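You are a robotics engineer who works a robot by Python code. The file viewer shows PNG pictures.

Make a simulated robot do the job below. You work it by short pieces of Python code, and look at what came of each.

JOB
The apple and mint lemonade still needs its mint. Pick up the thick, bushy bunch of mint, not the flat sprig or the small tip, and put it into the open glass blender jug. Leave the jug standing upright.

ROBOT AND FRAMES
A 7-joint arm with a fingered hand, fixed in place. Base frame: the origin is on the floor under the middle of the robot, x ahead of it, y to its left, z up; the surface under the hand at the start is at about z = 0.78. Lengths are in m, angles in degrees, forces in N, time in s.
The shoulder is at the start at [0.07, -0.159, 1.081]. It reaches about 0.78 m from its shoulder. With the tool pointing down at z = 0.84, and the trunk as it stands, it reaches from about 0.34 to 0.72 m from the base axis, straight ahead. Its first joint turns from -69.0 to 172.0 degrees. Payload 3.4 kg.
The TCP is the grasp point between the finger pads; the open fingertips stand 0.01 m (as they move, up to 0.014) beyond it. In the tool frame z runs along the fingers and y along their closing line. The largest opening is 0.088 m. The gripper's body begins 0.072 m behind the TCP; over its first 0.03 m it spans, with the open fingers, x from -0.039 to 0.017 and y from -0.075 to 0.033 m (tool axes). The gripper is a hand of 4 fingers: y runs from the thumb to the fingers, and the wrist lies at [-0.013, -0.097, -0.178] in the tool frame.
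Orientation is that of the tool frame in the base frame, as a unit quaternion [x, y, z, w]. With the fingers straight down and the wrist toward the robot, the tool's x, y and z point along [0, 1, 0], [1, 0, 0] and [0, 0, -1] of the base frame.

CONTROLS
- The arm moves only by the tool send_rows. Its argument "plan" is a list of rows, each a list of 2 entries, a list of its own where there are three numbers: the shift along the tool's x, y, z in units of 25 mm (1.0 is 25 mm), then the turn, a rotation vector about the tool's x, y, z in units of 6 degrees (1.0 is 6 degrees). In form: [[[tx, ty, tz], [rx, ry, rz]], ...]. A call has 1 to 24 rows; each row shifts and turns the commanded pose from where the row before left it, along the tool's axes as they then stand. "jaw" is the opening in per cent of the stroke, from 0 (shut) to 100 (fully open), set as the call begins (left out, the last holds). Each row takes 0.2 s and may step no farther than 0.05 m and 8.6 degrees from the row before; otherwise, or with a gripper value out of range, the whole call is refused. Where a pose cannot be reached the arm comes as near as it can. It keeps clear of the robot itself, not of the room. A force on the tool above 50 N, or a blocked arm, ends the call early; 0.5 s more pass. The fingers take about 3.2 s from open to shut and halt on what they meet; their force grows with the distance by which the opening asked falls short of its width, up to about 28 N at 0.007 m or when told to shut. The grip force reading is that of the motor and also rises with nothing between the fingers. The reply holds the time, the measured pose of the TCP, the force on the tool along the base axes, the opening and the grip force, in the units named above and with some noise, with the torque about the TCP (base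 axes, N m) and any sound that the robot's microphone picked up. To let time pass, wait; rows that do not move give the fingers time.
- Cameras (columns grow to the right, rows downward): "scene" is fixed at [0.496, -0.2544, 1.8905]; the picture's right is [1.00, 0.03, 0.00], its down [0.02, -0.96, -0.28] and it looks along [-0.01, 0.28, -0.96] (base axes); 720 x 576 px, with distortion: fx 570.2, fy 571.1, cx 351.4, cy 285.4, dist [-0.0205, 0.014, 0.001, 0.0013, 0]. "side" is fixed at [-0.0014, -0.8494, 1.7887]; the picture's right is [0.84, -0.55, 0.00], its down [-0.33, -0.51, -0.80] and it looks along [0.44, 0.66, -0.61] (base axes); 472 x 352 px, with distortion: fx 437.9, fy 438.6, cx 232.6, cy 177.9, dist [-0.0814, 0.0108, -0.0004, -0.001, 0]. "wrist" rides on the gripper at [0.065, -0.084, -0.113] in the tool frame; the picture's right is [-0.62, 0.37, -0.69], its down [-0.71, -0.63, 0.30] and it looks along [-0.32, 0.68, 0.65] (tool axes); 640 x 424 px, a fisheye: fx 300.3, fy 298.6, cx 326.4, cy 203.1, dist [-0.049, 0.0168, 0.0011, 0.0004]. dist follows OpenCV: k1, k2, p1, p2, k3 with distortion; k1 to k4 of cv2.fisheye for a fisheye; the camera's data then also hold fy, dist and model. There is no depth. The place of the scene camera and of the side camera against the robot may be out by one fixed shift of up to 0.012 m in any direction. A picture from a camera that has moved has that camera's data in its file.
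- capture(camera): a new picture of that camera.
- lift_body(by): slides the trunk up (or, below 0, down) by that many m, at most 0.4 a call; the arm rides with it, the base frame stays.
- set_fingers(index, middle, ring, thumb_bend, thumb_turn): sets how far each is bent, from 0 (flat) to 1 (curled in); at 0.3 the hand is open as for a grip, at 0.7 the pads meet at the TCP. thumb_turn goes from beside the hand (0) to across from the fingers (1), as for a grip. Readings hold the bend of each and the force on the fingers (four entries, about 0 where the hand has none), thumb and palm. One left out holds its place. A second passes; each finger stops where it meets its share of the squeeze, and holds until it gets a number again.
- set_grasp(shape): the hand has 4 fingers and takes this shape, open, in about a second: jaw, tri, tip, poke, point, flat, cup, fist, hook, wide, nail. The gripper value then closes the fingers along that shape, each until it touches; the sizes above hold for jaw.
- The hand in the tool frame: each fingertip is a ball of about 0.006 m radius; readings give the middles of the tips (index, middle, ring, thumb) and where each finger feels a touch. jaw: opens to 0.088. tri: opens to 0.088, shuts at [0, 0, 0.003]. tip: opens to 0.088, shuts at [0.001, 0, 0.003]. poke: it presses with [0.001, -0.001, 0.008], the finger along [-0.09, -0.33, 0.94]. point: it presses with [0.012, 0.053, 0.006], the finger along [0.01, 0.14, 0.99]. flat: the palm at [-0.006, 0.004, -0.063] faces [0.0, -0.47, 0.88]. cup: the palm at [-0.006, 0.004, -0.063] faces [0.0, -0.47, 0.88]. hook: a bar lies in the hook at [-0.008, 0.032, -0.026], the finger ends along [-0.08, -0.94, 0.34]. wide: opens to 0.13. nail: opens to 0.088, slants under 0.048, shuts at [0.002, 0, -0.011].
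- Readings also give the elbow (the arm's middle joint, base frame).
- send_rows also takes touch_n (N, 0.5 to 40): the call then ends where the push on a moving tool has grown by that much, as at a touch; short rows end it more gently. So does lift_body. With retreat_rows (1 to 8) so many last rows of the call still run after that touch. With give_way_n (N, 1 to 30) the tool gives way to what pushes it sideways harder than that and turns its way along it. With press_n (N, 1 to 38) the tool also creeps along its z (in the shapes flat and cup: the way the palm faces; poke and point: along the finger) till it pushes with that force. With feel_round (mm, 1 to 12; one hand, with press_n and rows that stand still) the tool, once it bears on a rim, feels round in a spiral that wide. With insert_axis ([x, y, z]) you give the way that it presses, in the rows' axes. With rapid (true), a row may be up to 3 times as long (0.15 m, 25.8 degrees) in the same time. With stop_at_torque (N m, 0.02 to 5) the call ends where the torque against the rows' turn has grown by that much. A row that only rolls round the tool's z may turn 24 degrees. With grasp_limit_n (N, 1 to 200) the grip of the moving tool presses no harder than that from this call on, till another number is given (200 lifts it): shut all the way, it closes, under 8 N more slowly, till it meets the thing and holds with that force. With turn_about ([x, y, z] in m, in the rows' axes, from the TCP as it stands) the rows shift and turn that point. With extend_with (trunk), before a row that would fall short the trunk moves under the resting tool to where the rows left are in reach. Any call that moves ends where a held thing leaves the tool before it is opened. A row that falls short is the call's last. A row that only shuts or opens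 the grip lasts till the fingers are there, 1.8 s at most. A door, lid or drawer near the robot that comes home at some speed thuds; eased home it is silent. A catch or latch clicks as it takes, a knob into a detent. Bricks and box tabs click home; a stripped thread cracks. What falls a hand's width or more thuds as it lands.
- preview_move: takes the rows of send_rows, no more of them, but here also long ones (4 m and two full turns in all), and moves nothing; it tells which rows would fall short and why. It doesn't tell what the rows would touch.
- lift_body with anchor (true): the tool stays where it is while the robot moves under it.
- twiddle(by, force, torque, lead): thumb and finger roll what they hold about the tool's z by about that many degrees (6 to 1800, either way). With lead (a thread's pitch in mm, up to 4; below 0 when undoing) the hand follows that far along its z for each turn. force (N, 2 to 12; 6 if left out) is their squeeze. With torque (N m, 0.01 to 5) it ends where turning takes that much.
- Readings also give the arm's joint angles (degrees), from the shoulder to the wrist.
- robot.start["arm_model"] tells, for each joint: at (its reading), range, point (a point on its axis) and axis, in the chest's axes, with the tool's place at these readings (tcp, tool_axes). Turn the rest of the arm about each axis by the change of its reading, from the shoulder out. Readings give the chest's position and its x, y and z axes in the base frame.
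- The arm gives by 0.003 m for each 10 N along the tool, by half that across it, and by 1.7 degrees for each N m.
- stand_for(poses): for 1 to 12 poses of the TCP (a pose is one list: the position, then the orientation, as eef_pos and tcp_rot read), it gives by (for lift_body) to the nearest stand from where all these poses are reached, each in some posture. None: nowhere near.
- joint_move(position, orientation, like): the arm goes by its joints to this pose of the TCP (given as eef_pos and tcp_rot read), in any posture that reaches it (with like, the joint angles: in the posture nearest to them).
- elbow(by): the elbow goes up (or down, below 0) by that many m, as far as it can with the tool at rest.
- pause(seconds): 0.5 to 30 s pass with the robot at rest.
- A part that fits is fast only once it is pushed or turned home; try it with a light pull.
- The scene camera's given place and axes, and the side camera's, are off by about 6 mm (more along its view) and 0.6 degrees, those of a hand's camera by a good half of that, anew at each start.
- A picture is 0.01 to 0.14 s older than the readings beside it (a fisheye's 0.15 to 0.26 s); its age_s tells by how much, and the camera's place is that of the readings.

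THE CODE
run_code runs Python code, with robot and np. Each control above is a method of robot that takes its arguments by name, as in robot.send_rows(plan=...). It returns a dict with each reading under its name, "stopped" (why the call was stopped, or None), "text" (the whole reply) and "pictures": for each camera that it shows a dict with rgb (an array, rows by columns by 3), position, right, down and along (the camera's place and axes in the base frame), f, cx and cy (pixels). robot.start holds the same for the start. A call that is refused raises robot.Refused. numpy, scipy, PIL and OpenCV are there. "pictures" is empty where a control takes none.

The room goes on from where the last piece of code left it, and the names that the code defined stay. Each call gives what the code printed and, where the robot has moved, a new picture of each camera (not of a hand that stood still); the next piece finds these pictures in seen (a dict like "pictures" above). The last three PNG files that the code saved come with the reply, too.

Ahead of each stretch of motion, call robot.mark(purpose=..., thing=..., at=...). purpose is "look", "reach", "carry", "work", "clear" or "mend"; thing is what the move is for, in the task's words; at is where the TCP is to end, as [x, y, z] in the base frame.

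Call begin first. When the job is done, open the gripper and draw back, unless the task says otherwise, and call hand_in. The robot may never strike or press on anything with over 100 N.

Request:
begin()

```text
The code runs in /workdir/runs/start0.
time_s: 0.0
eef_pos: [0.3423, 0.1994, 1.2903]
tcp_rot: [0.708, 0.707, 0.0, -0.001]
wrist_force: [0.1, 0.5, 0.2]
wrist_torque: [0.02, 0.04, -0.04]
width: 0.0876
grasp_force: 0.1
shape: jaw
bend: [0.3, 0.3, 0.3, 0.3, 0.97]
finger forces: [0.1, 0.1, 0.0, 0.1, 0.0, 0.0]
fingertips: [[0.0054, 0.0492, 0.0017], [-0.009, 0.0509, 0.0023], [-0.0231, 0.0504, 0.0004], [0.0004, -0.0499, 0.0016]]
joint angles: [157.9, -15.4, 85.6, 46.7, -59.4, -101.1, 64.1]
elbow: [0.1714, -0.0541, 1.3253]
trunk travel left (down, up): [-0.704, 0.136]
chest position: [0.0003, -0.001, 1.0814]
chest axes: [[1.0, -0.0002, -0.0001], [0.0002, 1.0, 0.0], [0.0001, 0.0, 1.0]]
at 0 s; pictures: scene, wrist, side
```

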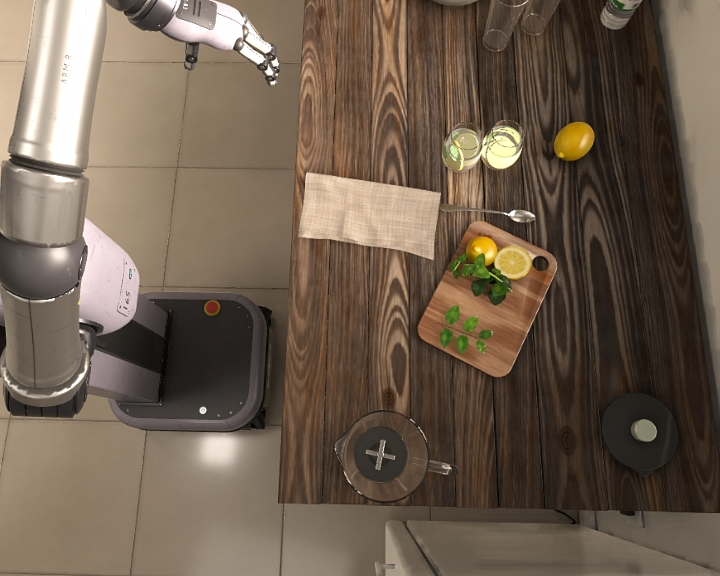

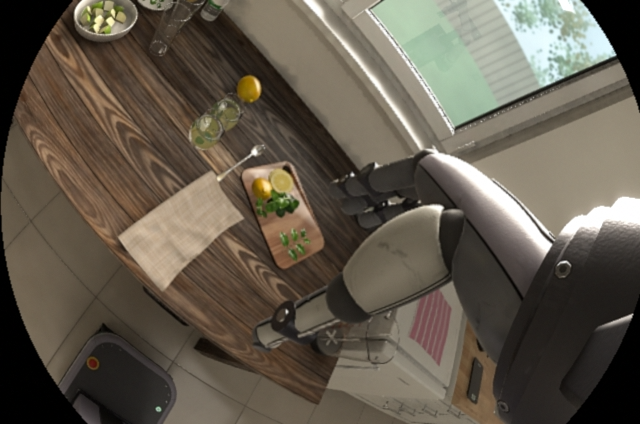

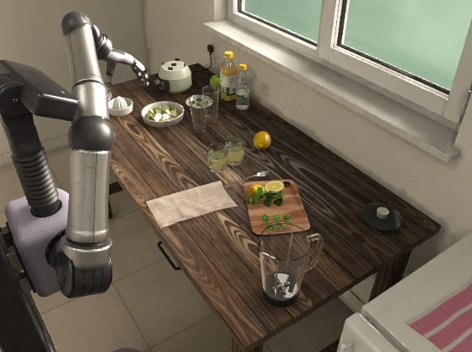

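```python
from PIL import Image
import cv2
P=robot.start['pictures']
for k,v in P.items():
    print(k,{a:(b if a!='rgb' else b.shape) for a,b in v.items()})
print(robot.start['arm_model'])
def crop(p,box,s,name):
    im=Image.fromarray(p['rgb']).crop(box)
    im=im.resize((im.width*s,im.height*s),Image.BICUBIC); im.save(name)
crop(P['scene'],(410,210,570,385),6,'a.png')
crop(P['side'],(230,165,340,320),7,'b.png')
crop(P['wrist'],(230,150,340,280),8,'c.png')
```

```text
scene {'position': array([ 0.496 , -0.2544,  1.8905]), 'right': array([0.9997, 0.025 , 0.    ]), 'down': array([ 0.024 , -0.9598, -0.2796]), 'along': array([-0.007 ,  0.2795, -0.9601]), 'f': 570.2, 'cx': 351.4, 'cy': 285.4, 'fy': 571.1, 'dist': array([-0.0205,  0.014 ,  0.001 ,  0.0013,  0.    ]), 'model': 'radial', 'age_s': 0.073, 'rgb': (576, 720, 3)}
wrist {'position': array([0.259 , 0.2662, 1.4018]), 'right': array([ 0.3685, -0.6224,  0.6905]), 'down': array([-0.6314, -0.7127, -0.3054]), 'along': array([ 0.6822, -0.3235, -0.6557]), 'f': 300.3, 'cx': 326.4, 'cy': 203.1, 'fy': 298.6, 'dist': array([-0.049 ,  0.0168,  0.0011,  0.0004]), 'model': 'fisheye', 'age_s': 0.178, 'rgb': (424, 640, 3)}
side {'position': array([-1.4000e-03, -8.4940e-01,  1.7887e+00]), 'right': array([ 0.8357, -0.5491,  0.    ]), 'down': array([-0.3328, -0.5065, -0.7954]), 'along': array([ 0.4368,  0.6648, -0.6061]), 'f': 437.9, 'cx': 232.6, 'cy': 177.9, 'fy': 438.6, 'dist': array([-0.0814,  0.0108, -0.0004, -0.001 ,  0.    ]), 'model': 'radial', 'age_s': 0.056, 'rgb': (352, 472, 3)}
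{'at': [157.92, -15.39, 85.6, 46.7, -59.4, -101.11, 64.09], 'range': [[-66.0, 170.0], [-23.0, 147.0], [-147.0, 147.0], [2.0, 144.0], [-164.0, 164.0], [-115.0, 115.0], [-172.0, 172.0]], 'point': [[0.0699, -0.0921, 0.0003], [0.0699, -0.1587, 0.0003], [0.1003, -0.1365, 0.0753], [0.1704, -0.0571, 0.2424], [0.1998, 0.0121, 0.305], [0.2451, 0.1873, 0.3872], [0.2782, 0.1873, 0.3432]], 'axis': [[0.0, -1.0, 0.0], [0.9267, 0.0, -0.3758], [0.3623, 0.2654, 0.8935], [-0.9316, 0.074, 0.3558], [0.2279, 0.8816, 0.4134], [0.7179, -0.439, 0.5403], [0.6015, 0.0005, -0.7989]], 'slides': [False, False, False, False, False, False, False], 'tcp': [0.3419, 0.2001, 0.2093], 'tool_axes': [[0.0015, 1.0, 0.0018], [1.0, -0.0015, -0.0004], [-0.0004, 0.0018, -1.0]]}
at 0 s; pictures: a.png, b.png, c.png
```

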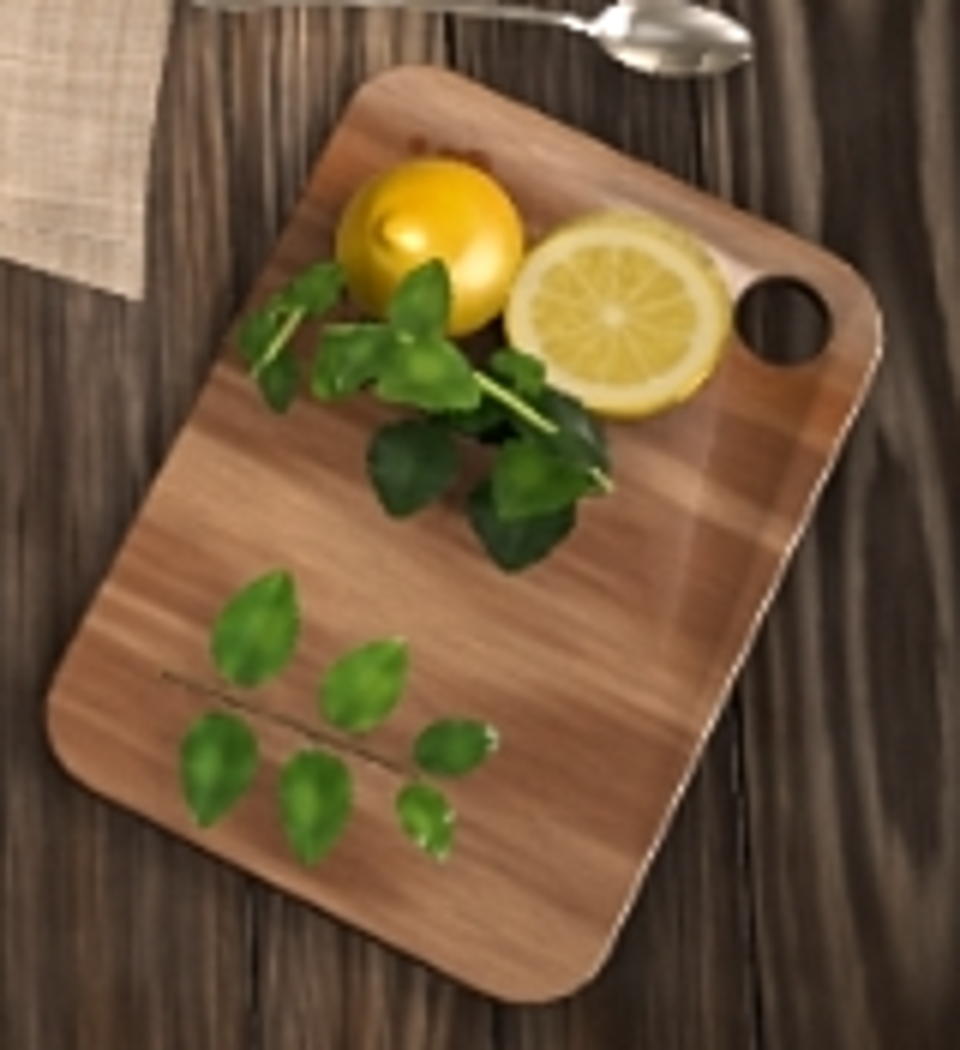

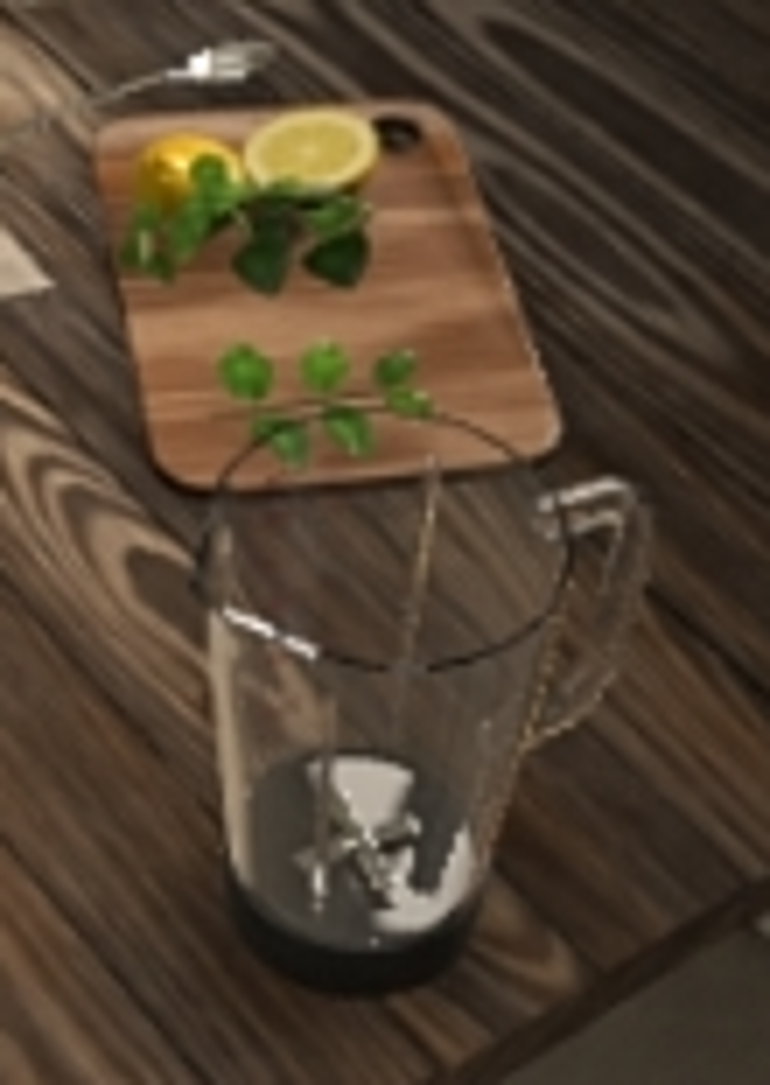

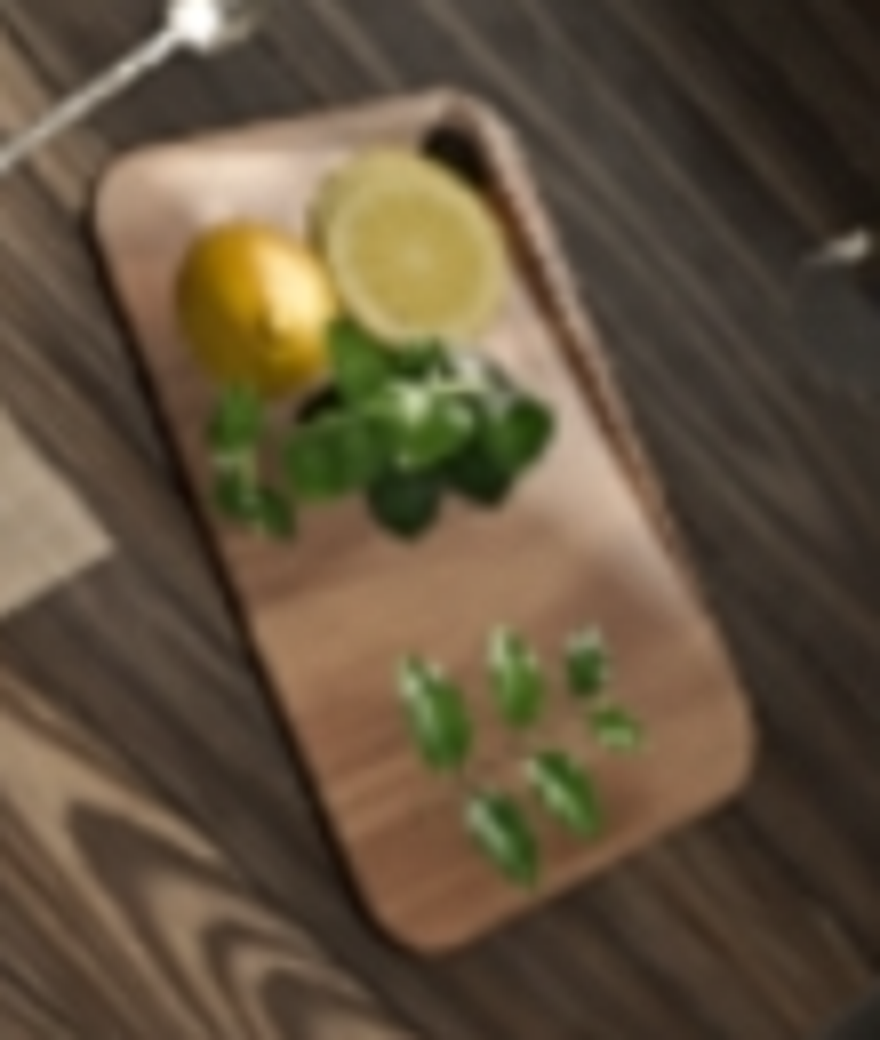

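```python
from scipy.spatial.transform import Rotation as Rot
def K(p): return np.array([[p['f'],0,p['cx']],[0,p['fy'],p['cy']],[0,0,1.]])
def RC(p): return np.array([p['right'],p['down'],p['along']]).T
def ray(p,uv):
    a=np.array([[uv]],float)
    if p['model']=='fisheye': n=cv2.fisheye.undistortPoints(a,K(p),np.array(p['dist']))[0,0]
    else: n=cv2.undistortPoints(a,K(p),np.array(p['dist']))[0,0]
    d=RC(p)@np.array([n[0],n[1],1]); return np.array(p['position']),d/np.linalg.norm(d)
def proj(p,X):
    X=np.atleast_2d(X).astype(float); c=(X-p['position'])@RC(p)
    if p['model']=='fisheye': return cv2.fisheye.projectPoints(c[None],np.zeros(3),np.zeros(3),K(p),np.array(p['dist']))[0][0]
    return cv2.projectPoints(c,np.zeros(3),np.zeros(3),K(p),np.array(p['dist']))[0][:,0]
def onz(p,uv,z):
    o,d=ray(p,uv); return o+d*(z-o[2])/d[2]
def tri(*obs):
    A=np.zeros((3,3));b=np.zeros(3);rs=[]
    for p,uv in obs:
        o,d=ray(p,uv);M=np.eye(3)-np.outer(d,d);A+=M;b+=M@o;rs.append((o,M))
    X=np.linalg.solve(A,b); return X.round(4),[round(float(np.linalg.norm(M@(X-o))),4) for o,M in rs]
def avg(cam,n=8):
    ims=[]
    for i in range(n):
        r=robot.capture(camera=cam); p=r['pictures'][cam]; ims.append(p['rgb'].astype(float))
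    p=dict(p); p['rgb']=np.mean(ims,0).round().astype(np.uint8); return p
S0=avg('scene');D0=avg('side');W0=avg('wrist')
s=lambda x,y:(410+(x+.5)/6-.5,210+(y+.5)/6-.5)
d=lambda x,y:(230+(x+.5)/7-.5,165+(y+.5)/7-.5)
w=lambda x,y:(230+(x+.5)/8-.5,150+(y+.5)/8-.5)
for n,a,b,c in [('lemon cut',(615,315),(312,150),(415,262)),('hole',(783,320),(396,133),(455,155)),('leaf1',(257,628),(246,370),(437,715)),('leaf2',(366,686),(325,366),(516,682)),('darkleaf1',(412,466),(263,266),(405,505)),('darkleaf2 tip',(512,572),(345,287),(495,505)),('midleaf',(535,478),(335,215),(520,430)),('spoon',(675,38),(225,62),(205,12)),('topleaf',(422,298),(210,172),(355,355))]:
    print(n,tri((S0,s(*a)),(D0,d(*b)),(W0,w(*c))),tri((S0,s(*a)),(D0,d(*b))),tri((S0,s(*a)),(W0,w(*c))))
def cropg(p,box,s,name,g=0.7):
    a=(255*(p['rgb']/255.)**g).astype(np.uint8)
    im=Image.fromarray(a).crop(box)
    im=im.resize((im.width*s,im.height*s),Image.LANCZOS); im.save(name)
cropg(S0,(440,230,540,315),10,'a.png')
cropg(S0,(320,395,470,515),7,'b.png')
cropg(D0,(240,175,295,215),18,'c.png')
```

```text
lemon cut (array([0.8137, 0.1194, 0.7933]), [0.0031, 0.003, 0.0019]) (array([0.8153, 0.1211, 0.7919]), [0.0028, 0.0028]) (array([0.8107, 0.1202, 0.7961]), [0.0016, 0.0016])
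hole (array([0.8793, 0.1275, 0.7727]), [0.0032, 0.0027, 0.0015]) (array([0.8793, 0.128 , 0.7711]), [0.0028, 0.0028]) (array([0.8755, 0.1282, 0.7777]), [0.0008, 0.0008])
leaf1 (array([0.6934, 0.0131, 0.7799]), [0.0023, 0.0023, 0.0004]) (array([0.6927, 0.0123, 0.7811]), [0.0022, 0.0022]) (array([0.6915, 0.014 , 0.782 ]), [0.0007, 0.0007])
leaf2 (array([ 0.7285, -0.0053,  0.7785]), [0.0014, 0.0017, 0.0004]) (array([ 0.7282, -0.0057,  0.7795]), [0.0016, 0.0016]) (array([ 0.7271, -0.0046,  0.7796]), [0.0001, 0.0001])
darkleaf1 (array([0.7443, 0.0674, 0.7838]), [0.0028, 0.0022, 0.002]) (array([0.7463, 0.0698, 0.7811]), [0.0021, 0.0021]) (array([0.7421, 0.0682, 0.7864]), [0.0019, 0.0019])
darkleaf2 tip (array([0.7774, 0.0369, 0.776 ]), [0.0008, 0.001, 0.0002]) (array([0.7776, 0.0371, 0.7755]), [0.0009, 0.0009]) (array([0.7783, 0.0366, 0.7754]), [0.0001, 0.0001])
midleaf (array([0.7804, 0.0574, 0.8089]), [0.003, 0.0025, 0.0008]) (array([0.7816, 0.0592, 0.8058]), [0.0025, 0.0025]) (array([0.7775, 0.0584, 0.8134]), [0.0002, 0.0002])
spoon (array([0.8455, 0.2333, 0.7661]), [0.0032, 0.0007, 0.0037]) (array([0.8489, 0.2374, 0.7629]), [0.0003, 0.0003]) (array([0.8455, 0.2335, 0.7655]), [0.0034, 0.0034])
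topleaf (array([0.7468, 0.1189, 0.8105]), [0.0037, 0.0031, 0.0017]) (array([0.7465, 0.1193, 0.8089]), [0.0033, 0.0033]) (array([0.7432, 0.1198, 0.8162]), [0.0011, 0.0011])
at 0 s; pictures: a.png, b.png, c.png
```

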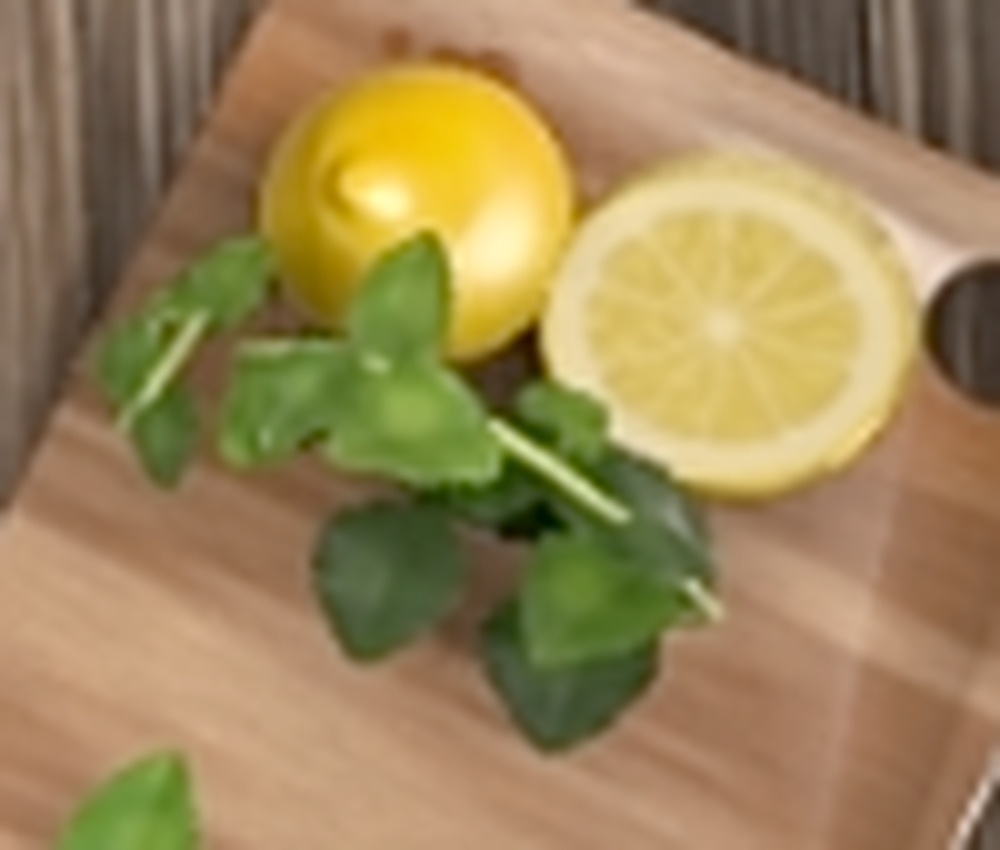

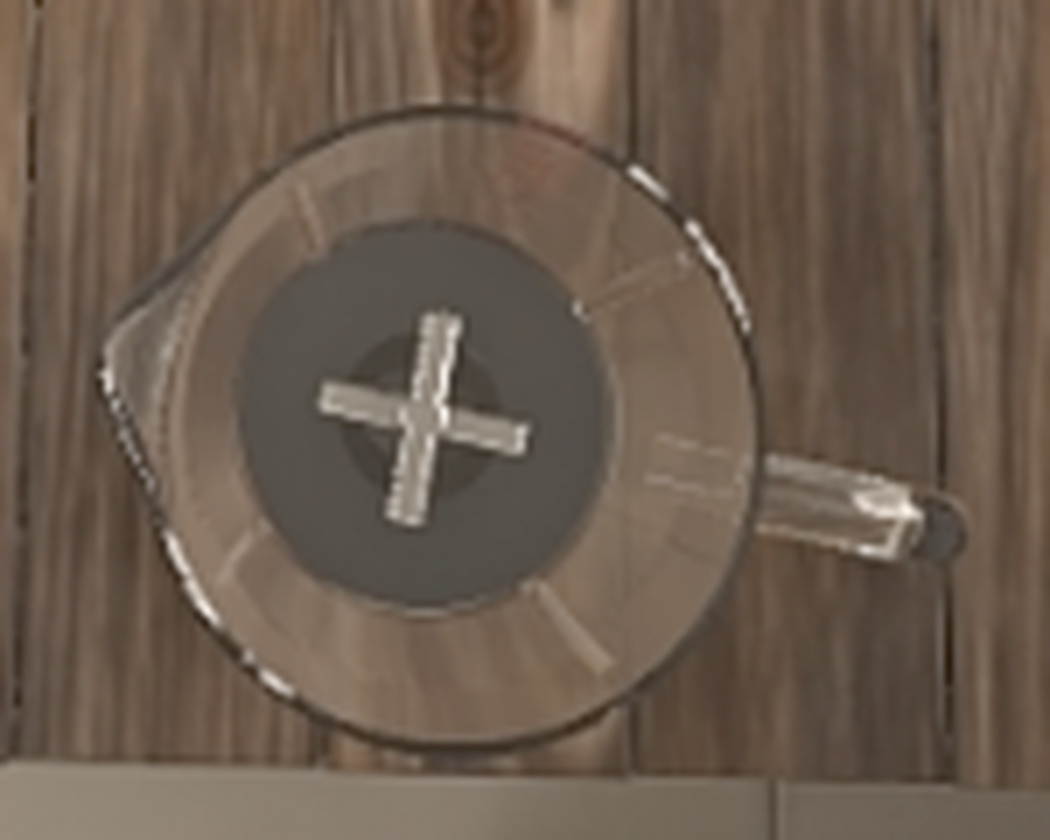

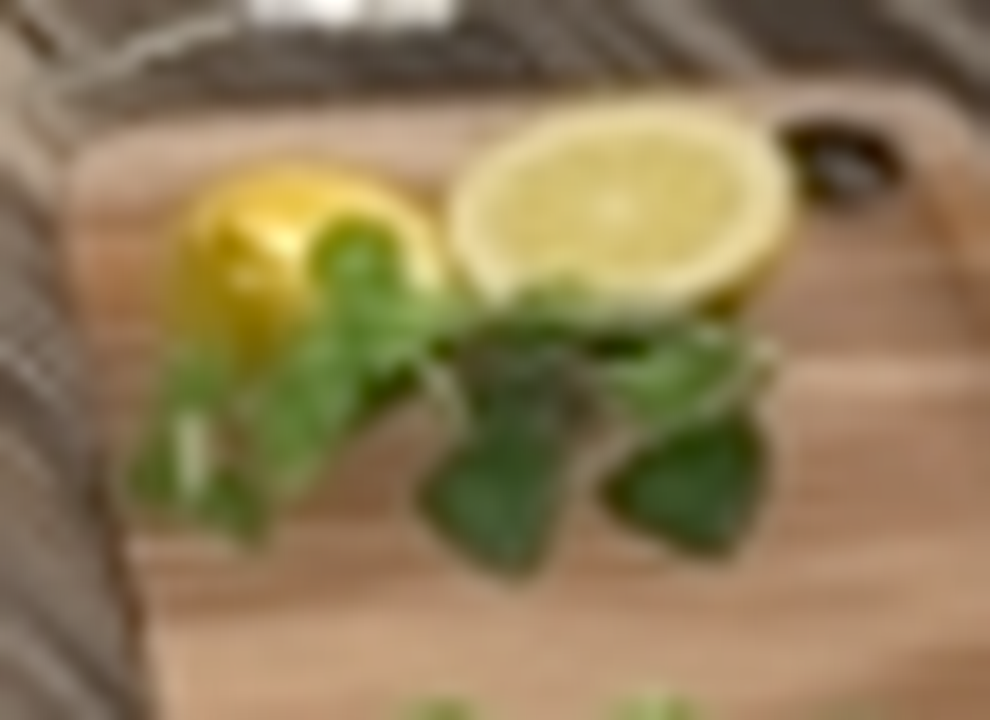

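```python
from scipy.optimize import least_squares
sj=lambda x,y:(320+(x+.5)/7-.5,395+(y+.5)/7-.5)
rs=[sj(*a) for a in [(450,108),(600,152),(700,240),(760,420),(720,590),(600,710),(450,748),(320,712),(300,152)]]
rd=[d(*a) for a in [(350,400),(450,415),(520,455),(572,550),(520,635),(420,668),(310,655),(250,445)]]
def res(v):
    out=[]
    for p,L in((S0,rs),(D0,rd)):
        for uv in L:
            X=onz(p,uv,v[2]); out.append(np.hypot(X[0]-v[0],X[1]-v[1])-v[3])
    return out
o=least_squares(res,[.55,-.27,.98,.07]);print(o.x,np.round(o.fun,4))
print('blade',tri((S0,sj(424,418)),(D0,d(362,850))))
print('blade',tri((S0,sj(424,418)),(W0,(332,338))))
s2=lambda x,y:(440+(x+.5)/10-.5,230+(y+.5)/10-.5)
for n,a,z in [('stem end',(720,615),.81),('stem mid',(560,475),.81),('stem 2',(490,425),.81),('head',(375,362),.81),('left leaf',(225,450),.80),('tip',(165,365),.785),('lemon1',(415,210),.785),('lemon2',(730,325),.795)]:
    print(n,onz(S0,s2(*a),z).round(4))
cropg(D0,(100,40,280,180),6,'a.png')
cropg(W0,(245,165,310,230),15,'b.png')
cropg(W0,(60,0,260,70),5,'c.png')
```

```text
[ 0.54679384 -0.25816485  0.98168807  0.06728299] [ 0.0001 -0.0006 -0.0002 -0.0007 -0.0009 -0.0011 -0.0006 -0.0007 -0.0004
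  0.0027  0.0011  0.      0.0011  0.0004  0.0004  0.0017 -0.0023]
blade (array([ 0.5501, -0.2589,  0.7971]), [0.0016, 0.0016])
blade (array([ 0.549 , -0.2578,  0.7971]), [0.0002, 0.0002])
stem end [0.8036 0.0566 0.81  ]
stem mid [0.7734 0.0846 0.81  ]
stem 2 [0.76   0.0946 0.81  ]
head [0.7376 0.1072 0.81  ]
left leaf [0.7091 0.0912 0.8   ]
tip [0.7003 0.1138 0.785 ]
lemon1 [0.7526 0.1487 0.785 ]
lemon2 [0.8132 0.122  0.795 ]
at 0 s; pictures: a.png, b.png, c.png
```

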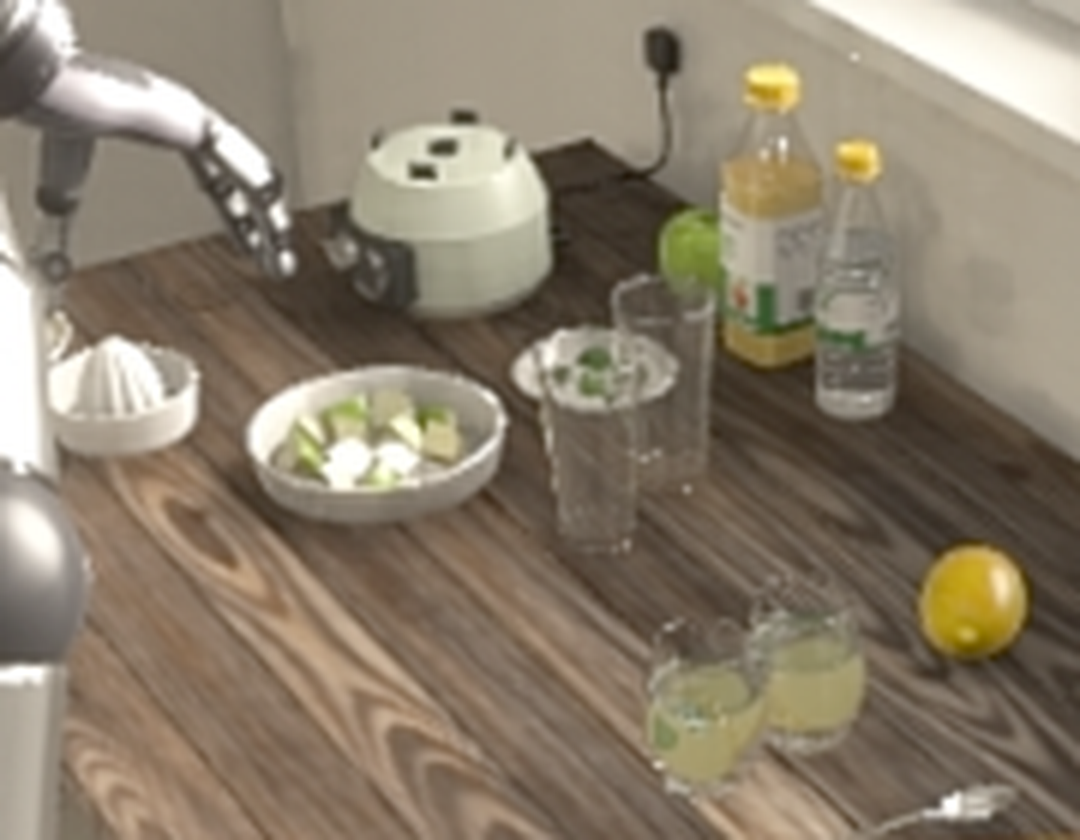

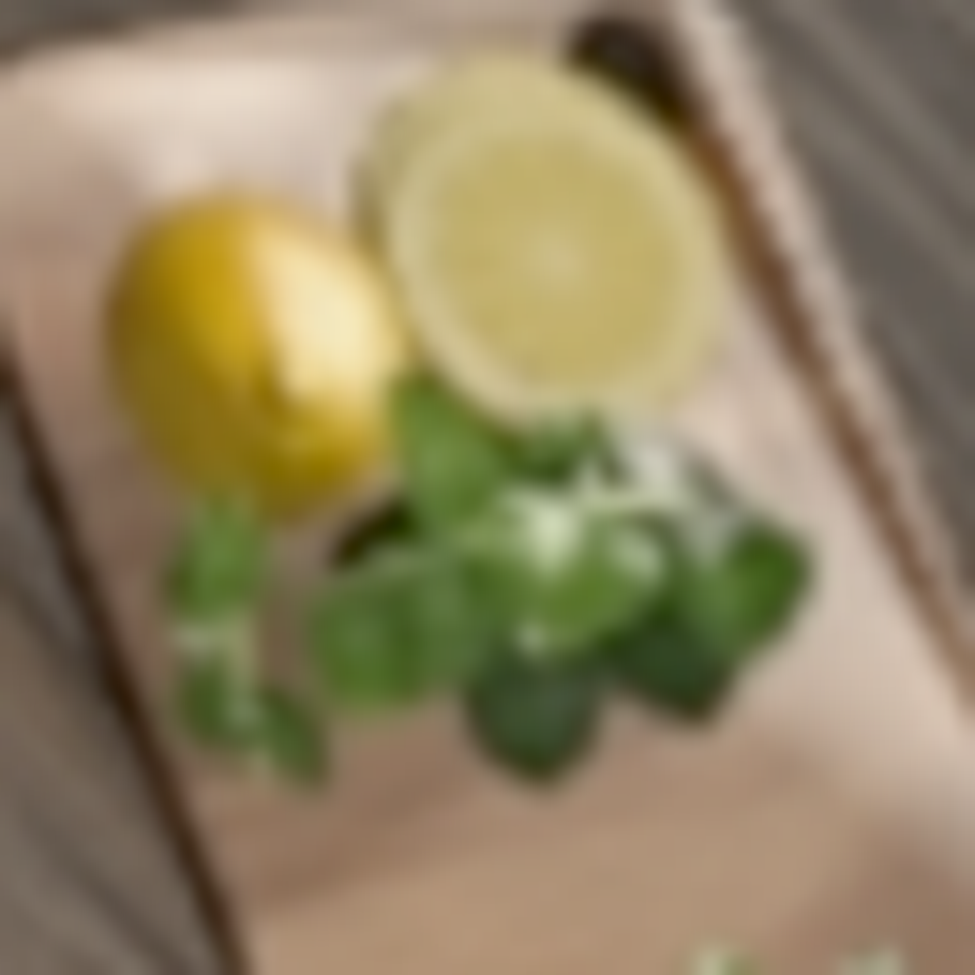

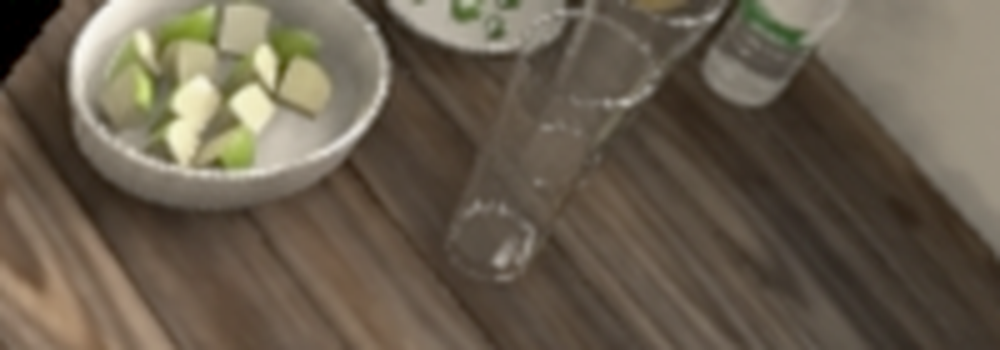

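```python
def frame(az,el,lean):
    # y: closing line azimuth/elevation ; lean: turn about y (x axis up)
    a,e=np.radians([az,el])
    y=np.array([np.cos(a)*np.cos(e),np.sin(a)*np.cos(e),np.sin(e)])
    x=np.array([-np.sin(a),np.cos(a),0]); z=np.cross(x,y)
    R=np.array([x,y,z]).T
    return R@Rot.from_rotvec([0,np.radians(lean),0]).as_matrix()
def pose(p,R): return [float(v) for v in list(p)+list(Rot.from_matrix(R).as_quat())]
WR=np.array([-0.013,-0.097,-0.178])
G=np.array([0.764,0.083,0.797])
for az in (35,45,55):
  for el in (10,20,30):
    for lean in (10,20,30,40,50):
        R=frame(az,el,lean); wp=G+R@WR
        h=np.hypot(wp[0]-.07,wp[1]+.159)
        if h<0.60:
            r=robot.stand_for(poses=[pose(G,R)])
            print(az,el,lean,wp.round(3),round(h,3),R[:,2].round(2),r['text'][:120].replace('\n',' '))
```

```text
35 30 10 [ 0.649 -0.051  0.898] 0.589 [ 0.3   0.42 -0.85] by: None
at 0 s; pictures: scene, wrist, side
```

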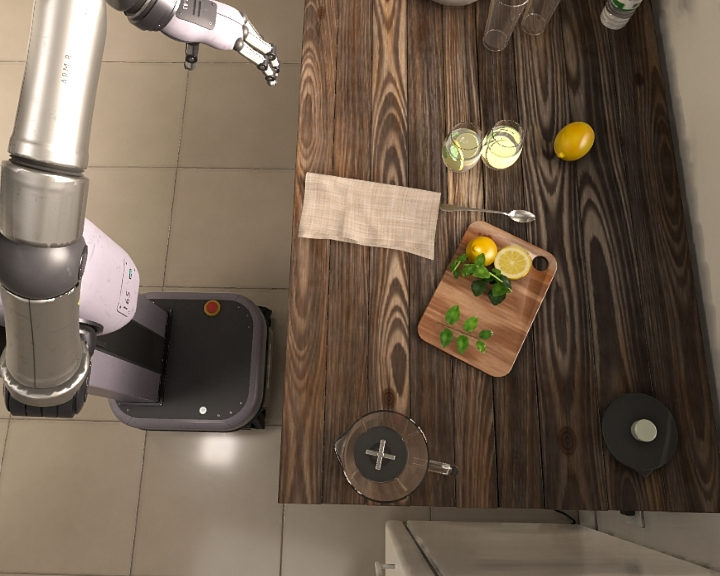

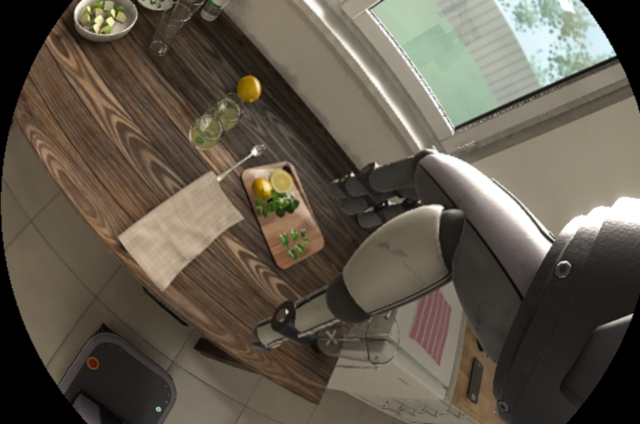

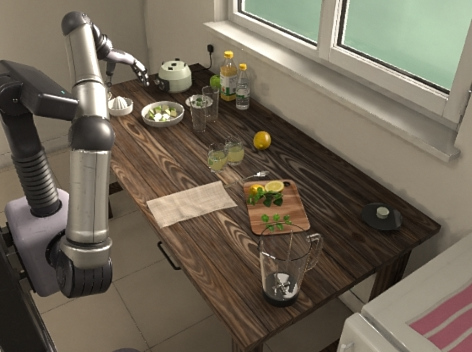

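```python
def frame(az,el,lean):
    a,e=np.radians([az,el])
    y=np.array([np.cos(a)*np.cos(e),np.sin(a)*np.cos(e),np.sin(e)])
    x=np.array([-np.sin(a),np.cos(a),0]); z=np.cross(x,y)
    R=np.array([x,y,z]).T
    return R@Rot.from_rotvec([0,-np.radians(lean),0]).as_matrix()
AM=robot.start['arm_model']
def fk(q,ch=1.0814):
    R=np.eye(3);t=np.array([0,0,ch]);pts=[]
    for i in range(7):
        p=np.array(AM['point'][i]);a=np.array(AM['axis'][i]);a=a/np.linalg.norm(a)
        pts.append(R@p+t)
        Ri=Rot.from_rotvec(a*np.radians(q[i]-AM['at'][i])).as_matrix()
        t=t+R@(p-Ri@p);R=R@Ri
    return R@np.array(AM['tcp'])+t,R@np.array(AM['tool_axes']).T,np.array(pts)
p,R,pts=fk(AM['at']);print(p,R,((pts-p)@R).round(3))
for az in (20,35,45,55,70):
  for el in (0,10,20,30,40):
    for lean in (0,15,30,45):
        R=frame(az,el,lean); wp=G+R@WR
        h=np.hypot(wp[0]-.07,wp[1]+.159)
        if h<0.60:
            r=robot.stand_for(poses=[pose(G,R)])
            print(az,el,lean,wp.round(3),round(h,3),R[:,2].round(2),r['text'][:120].replace('\n',' '))
```

```text
[0.3419 0.2001 1.2907] [[ 1.5e-03  1.0e+00 -4.0e-04]
 [ 1.0e+00 -1.5e-03  1.8e-03]
 [ 1.8e-03 -4.0e-04 -1.0e+00]] [[-0.293 -0.271  0.209]
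 [-0.36  -0.271  0.208]
 [-0.337 -0.241  0.133]
 [-0.257 -0.171 -0.033]
 [-0.188 -0.142 -0.096]
 [-0.013 -0.097 -0.178]
 [-0.013 -0.064 -0.134]]
20 20 0 [0.626 0.019 0.931] 0.583 [ 0.32  0.12 -0.94] by: None
20 20 15 [0.611 0.063 0.929] 0.584 [ 0.4  -0.13 -0.91] by: None
20 20 30 [0.6   0.106 0.915] 0.593 [ 0.45 -0.37 -0.81] by: None
20 30 0 [0.606 0.012 0.903] 0.562 [ 0.47  0.17 -0.87] by: None
20 30 15 [0.591 0.056 0.9  ] 0.564 [ 0.54 -0.08 -0.84] by: None
20 30 30 [0.583 0.1   0.888] 0.575 [ 0.58 -0.32 -0.75] by: None
20 30 45 [0.582 0.141 0.865] 0.593 [ 0.57 -0.54 -0.61] by: None
20 40 0 [0.591 0.006 0.871] 0.547 [ 0.6   0.22 -0.77] by: None
20 40 15 [0.577 0.051 0.869] 0.548 [ 0.67 -0.03 -0.74] by: None
20 40 30 [0.571 0.095 0.858] 0.561 [ 0.69 -0.28 -0.66] by: None
20 40 45 [0.573 0.138 0.838] 0.584 [ 0.67 -0.51 -0.54] by: None
35 10 30 [0.618 0.076 0.938] 0.597 [ 0.41 -0.32 -0.85] by: None
35 10 45 [0.6   0.11  0.913] 0.594 [ 0.51 -0.51 -0.7 ] by: None
35 20 0 [ 0.647 -0.015  0.931] 0.595 [ 0.28  0.2  -0.94] by: None
35 20 15 [0.621 0.024 0.929] 0.581 [ 0.42 -0.02 -0.91] by: None
35 20 30 [0.6   0.063 0.915] 0.574 [ 0.53 -0.24 -0.81] by: None
35 20 45 [0.585 0.1   0.891] 0.576 [ 0.6  -0.44 -0.66] by: None
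35 30 0 [ 0.63  -0.027  0.903] 0.575 [ 0.41  0.29 -0.87] by: None
35 30 15 [0.604 0.012 0.9  ] 0.561 [ 0.54  0.07 -0.84] by: None
35 30 30 [0.585 0.052 0.888] 0.557 [ 0.64 -0.16 -0.75] by: None
35 30 45 [0.573 0.092 0.865] 0.562 [ 0.7  -0.38 -0.61] by: None
35 40 0 [ 0.617 -0.036  0.871] 0.561 [ 0.53  0.37 -0.77] by: None
35 40 15 [0.592 0.003 0.869] 0.546 [ 0.66  0.14 -0.74] by: None
35 40 30 [0.574 0.045 0.858] 0.544 [ 0.74 -0.09 -0.66] by: -0.2
35 40 45 [0.565 0.086 0.838] 0.552 [ 0.78 -0.32 -0.54] by: None
45 10 30 [0.622 0.051 0.938] 0.59 [ 0.46 -0.25 -0.85] by: None
45 10 45 [0.597 0.081 0.913] 0.58 [ 0.59 -0.41 -0.7 ] by: None
45 20 15 [ 0.633 -0.     0.929] 0.585 [ 0.42  0.05 -0.91] by: None
45 20 30 [0.606 0.035 0.915] 0.57 [ 0.56 -0.14 -0.81] by: None
45 20 45 [0.584 0.068 0.891] 0.562 [ 0.67 -0.33 -0.66] by: None
45 30 0 [ 0.651 -0.049  0.903] 0.591 [ 0.35  0.35 -0.87] by: None
45 30 15 [ 0.619 -0.015  0.9  ] 0.568 [ 0.52  0.16 -0.84] by: None
45 30 30 [0.593 0.022 0.888] 0.553 [ 0.66 -0.05 -0.75] by: None
45 30 45 [0.574 0.058 0.865] 0.549 [ 0.75 -0.25 -0.61] by: None
45 40 0 [ 0.64  -0.06   0.871] 0.578 [ 0.45  0.45 -0.77] by: None
45 40 15 [ 0.608 -0.026  0.869] 0.554 [ 0.62  0.26 -0.74] by: None
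45 40 30 [0.583 0.012 0.858] 0.541 [ 0.75  0.04 -0.66] by: -0.2
45 40 45 [0.568 0.052 0.838] 0.54 [ 0.82 -0.18 -0.54] by: -0.2
55 0 45 [0.613 0.07  0.932] 0.589 [ 0.58 -0.41 -0.71] by: None
55 10 30 [0.63  0.026 0.938] 0.589 [ 0.5  -0.16 -0.85] by: None
55 10 45 [0.6   0.052 0.913] 0.571 [ 0.65 -0.3  -0.7 ] by: None
55 20 15 [ 0.65  -0.022  0.929] 0.596 [ 0.4   0.12 -0.91] by: None
55 20 30 [0.617 0.008 0.915] 0.571 [ 0.58 -0.04 -0.81] by: None
55 20 45 [0.59  0.037 0.891] 0.556 [ 0.72 -0.21 -0.66] by: None
55 30 15 [ 0.638 -0.038  0.9  ] 0.581 [ 0.49  0.25 -0.84] by: None
55 30 30 [ 0.606 -0.007  0.888] 0.557 [ 0.66  0.07 -0.75] by: None
55 30 45 [0.582 0.026 0.865] 0.544 [ 0.78 -0.12 -0.61] by: -0.2
55 40 15 [ 0.629 -0.051  0.869] 0.57 [ 0.57  0.36 -0.74] by: None
55 40 30 [ 0.598 -0.018  0.858] 0.547 [ 0.73  0.17 -0.66] by: None
55 40 45 [0.576 0.018 0.838] 0.536 [ 0.84 -0.03 -0.54] by: -0.2
70 0 45 [0.621 0.032 0.932] 0.583 [ 0.66 -0.24 -0.71] by: None
70 10 30 [ 0.649 -0.006  0.938] 0.599 [ 0.52 -0.03 -0.85] by: None
70 10 45 [0.614 0.011 0.913] 0.57 [ 0.71 -0.13 -0.7 ] by: None
70 20 30 [ 0.641 -0.028  0.915] 0.586 [ 0.57  0.11 -0.81] by: None
70 20 45 [ 0.607 -0.006  0.891] 0.559 [ 0.75 -0.01 -0.66] by: None
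70 30 30 [ 0.635 -0.045  0.888] 0.576 [ 0.62  0.24 -0.75] by: None
70 30 45 [ 0.603 -0.019  0.865] 0.551 [ 0.79  0.09 -0.61] by: None
70 40 30 [ 0.63  -0.057  0.858] 0.569 [ 0.66  0.35 -0.66] by: None
70 40 45 [ 0.599 -0.028  0.838] 0.545 [ 0.82  0.19 -0.54] by: None
at 0 s; pictures: scene, wrist, side
```

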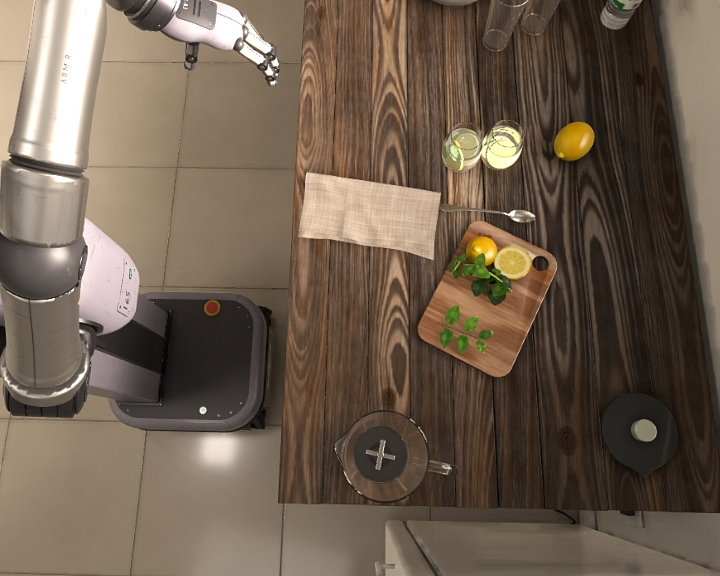

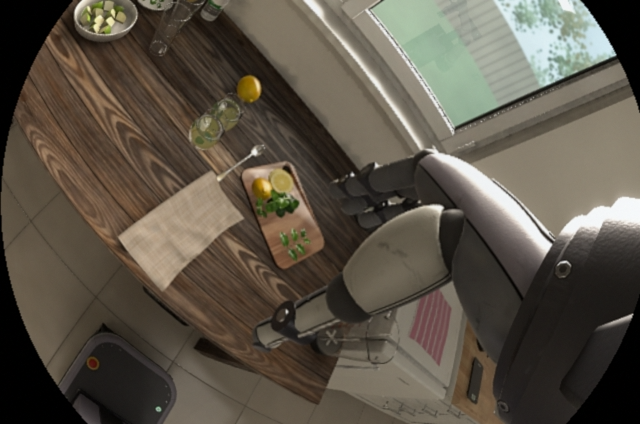

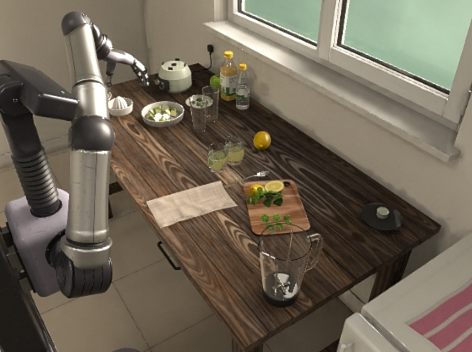

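```python
def rows_from(poses,p0,R0):
    out=[]
    for p,R in poses:
        out.append([(R0.T@(p-p0)/0.025).tolist(),(np.degrees(Rot.from_matrix(R0.T@R).as_rotvec())/6).tolist()])
        p0,R0=p,R
    return out
def cur(r): return np.array(r['eef_pos']),Rot.from_quat(r['tcp_rot']).as_matrix()
p0,R0=cur(robot.start)
for c in [(45,30,30),(45,25,30),(45,20,30),(35,20,30),(35,20,15)]:
    R=frame(*c); wp=G+R@WR
    T=G+[0,0,1.081-wp[2]]
    r=robot.preview_move(plan=rows_from([(T,R)],p0,R0))
    print(c,round(np.hypot(wp[0]-.07,wp[1]+.159),3),r['text'], [k for k in r])
```

```text
(45, 30, 30) 0.553 every row is in reach
fingertips at the last pose, as now bent (base frame): [[0.793, 0.118, 1.012], [0.801, 0.107, 1.018], [0.805, 0.096, 1.026], [0.734, 0.053, 0.965]] ['stopped', 'text', 'every row is in reach', 'fingertips at the last pose, as now bent (base frame)', 'pictures']
(45, 25, 30) 0.561 every row is in reach
fingertips at the last pose, as now bent (base frame): [[0.794, 0.119, 0.994], [0.802, 0.109, 1.0], [0.807, 0.098, 1.009], [0.733, 0.052, 0.955]] ['stopped', 'text', 'every row is in reach', 'fingertips at the last pose, as now bent (base frame)', 'pictures']
(45, 20, 30) 0.57 every row is in reach
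fingertips at the last pose, as now bent (base frame): [[0.795, 0.12, 0.977], [0.803, 0.11, 0.983], [0.809, 0.1, 0.992], [0.731, 0.05, 0.946]] ['stopped', 'text', 'every row is in reach', 'fingertips at the last pose, as now bent (base frame)', 'pictures']
(35, 20, 30) 0.574 every row is in reach
fingertips at the last pose, as now bent (base frame): [[0.801, 0.114, 0.977], [0.807, 0.103, 0.983], [0.811, 0.092, 0.992], [0.726, 0.056, 0.946]] ['stopped', 'text', 'every row is in reach', 'fingertips at the last pose, as now bent (base frame)', 'pictures']
(35, 20, 15) 0.581 would fall short: row 1 (row 1: the arm is stretched; short by 0.009 m and 1.0 degrees; no clear posture reaches the last pose from here; with extend_with the robot looks for a place from which the rows are in reach)
fingertips at the last pose, as now bent (base frame): [[0.8, 0.114, 0.964], [0.808, 0.103, 0.967], [0.814, 0.091, 0.973], [0.726, 0.057, 0.932]] ['stopped', 'text', 'would fall short', 'fingertips at the last pose, as now bent (base frame)', 'pictures']
at 0 s; pictures: scene, wrist, side
```

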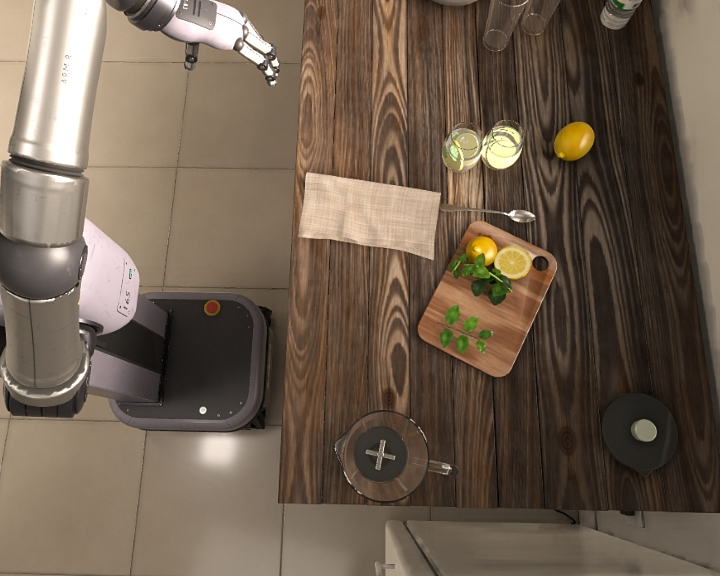

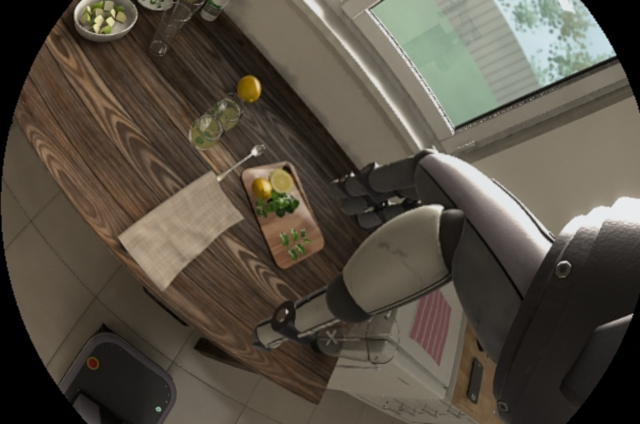

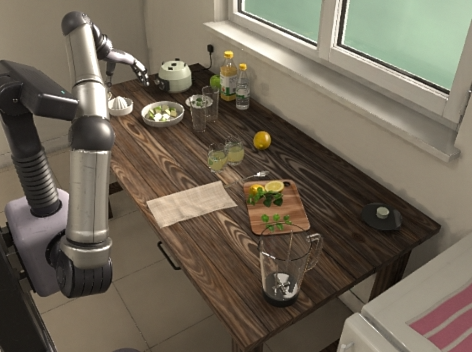

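```python
from scipy.spatial.transform import Slerp
def ease(n):
    t=np.arange(1,n+1)/n
    return 0.35*t+0.65*(3*t**2-2*t**3)
def line(p0,R0,p1,R1,n):
    sl=Slerp([0,1],Rot.from_matrix([R0,R1]))
    return [(p0+(p1-p0)*u,sl(min(u,1)).as_matrix()) for u in ease(n)]
RG=frame(45,25,30)
A=np.array([0.70,0.068,0.92])
robot.mark(purpose='reach',thing='thick, bushy bunch of mint',at=A.tolist())
r=robot.lift_body(by=-0.14); print(r['text'])
p0,R0=cur(r)
plan=rows_from(line(p0,R0,A,RG,16),p0,R0)
pv=robot.preview_move(plan=plan);print(pv['text'])
if 'every row is in reach' in pv['text']:
    r=robot.send_rows(plan=plan,jaw=80); print(r['text']); CP,CR=A,RG
    W1=avg('wrist'); S1=avg('scene'); D1=avg('side')
    u=proj(W1,G)[0].astype(int);print(u)
    cropg(W1,(max(0,u[0]-90),u[1]-100,u[0]+110,u[1]+100),5,'a.png')
```

```text
time_s: 2.2
eef_pos: [0.3432, 0.1992, 1.1503]
tcp_rot: [0.708, 0.707, 0.0, -0.002]
wrist_force: [0.5, 0.6, 0.5]
wrist_torque: [-0.01, -0.03, 0.03]
width: 0.0875
grasp_force: 0.1
shape: jaw
bend: [0.3, 0.3, 0.3, 0.3, 0.97]
finger forces: [0.0, 0.0, 0.0, 0.0, 0.0, 0.0]
fingertips: [[0.0054, 0.0492, 0.0017], [-0.009, 0.0509, 0.0023], [-0.0231, 0.0504, 0.0004], [0.0004, -0.0499, 0.0016]]
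joint angles: [157.9, -15.5, 85.6, 46.4, -59.4, -101.2, 63.9]
elbow: [0.1685, -0.0606, 1.1839]
trunk travel left (down, up): [-0.564, 0.276]
chest position: [0.0001, -0.0009, 0.9414]
chest axes: [[1.0, 0.0, -0.0001], [0.0, 1.0, 0.0], [0.0001, 0.0, 1.0]]
every row is in reach
fingertips at the last pose, as now bent (base frame): [[0.73, 0.104, 0.938], [0.737, 0.094, 0.944], [0.742, 0.083, 0.953], [0.668, 0.036, 0.899]]
time_s: 6.4
eef_pos: [0.6994, 0.0683, 0.9205]
tcp_rot: [0.411, 0.85, 0.096, 0.314]
wrist_force: [-0.3, 0.1, 0.7]
wrist_torque: [-0.02, 0.03, 0.0]
width: 0.0695
grasp_force: 0.1
shape: jaw
bend: [0.38, 0.38, 0.38, 0.39, 0.98]
finger forces: [0.0, 0.0, 0.0, 0.0, 0.1, 0.1]
fingertips: [[0.0047, 0.0412, 0.0027], [-0.0086, 0.0404, 0.0033], [-0.0228, 0.0417, -0.0002], [0.0003, -0.0417, 0.0015]]
joint angles: [122.0, 8.2, 53.3, 69.4, -115.8, -25.9, 46.2]
elbow: [0.3182, -0.1749, 1.0767]
joints allow a turn about the tool's z of: [90.0, 0.0]
trunk travel left (down, up): [-0.564, 0.276]
chest position: [0.0014, 0.0001, 0.9406]
chest axes: [[1.0, 0.0, -0.001], [0.0, 1.0, 0.0006], [0.001, -0.0006, 1.0]]
[181 255]
at 6 s; pictures: scene, wrist, side, a.png
```

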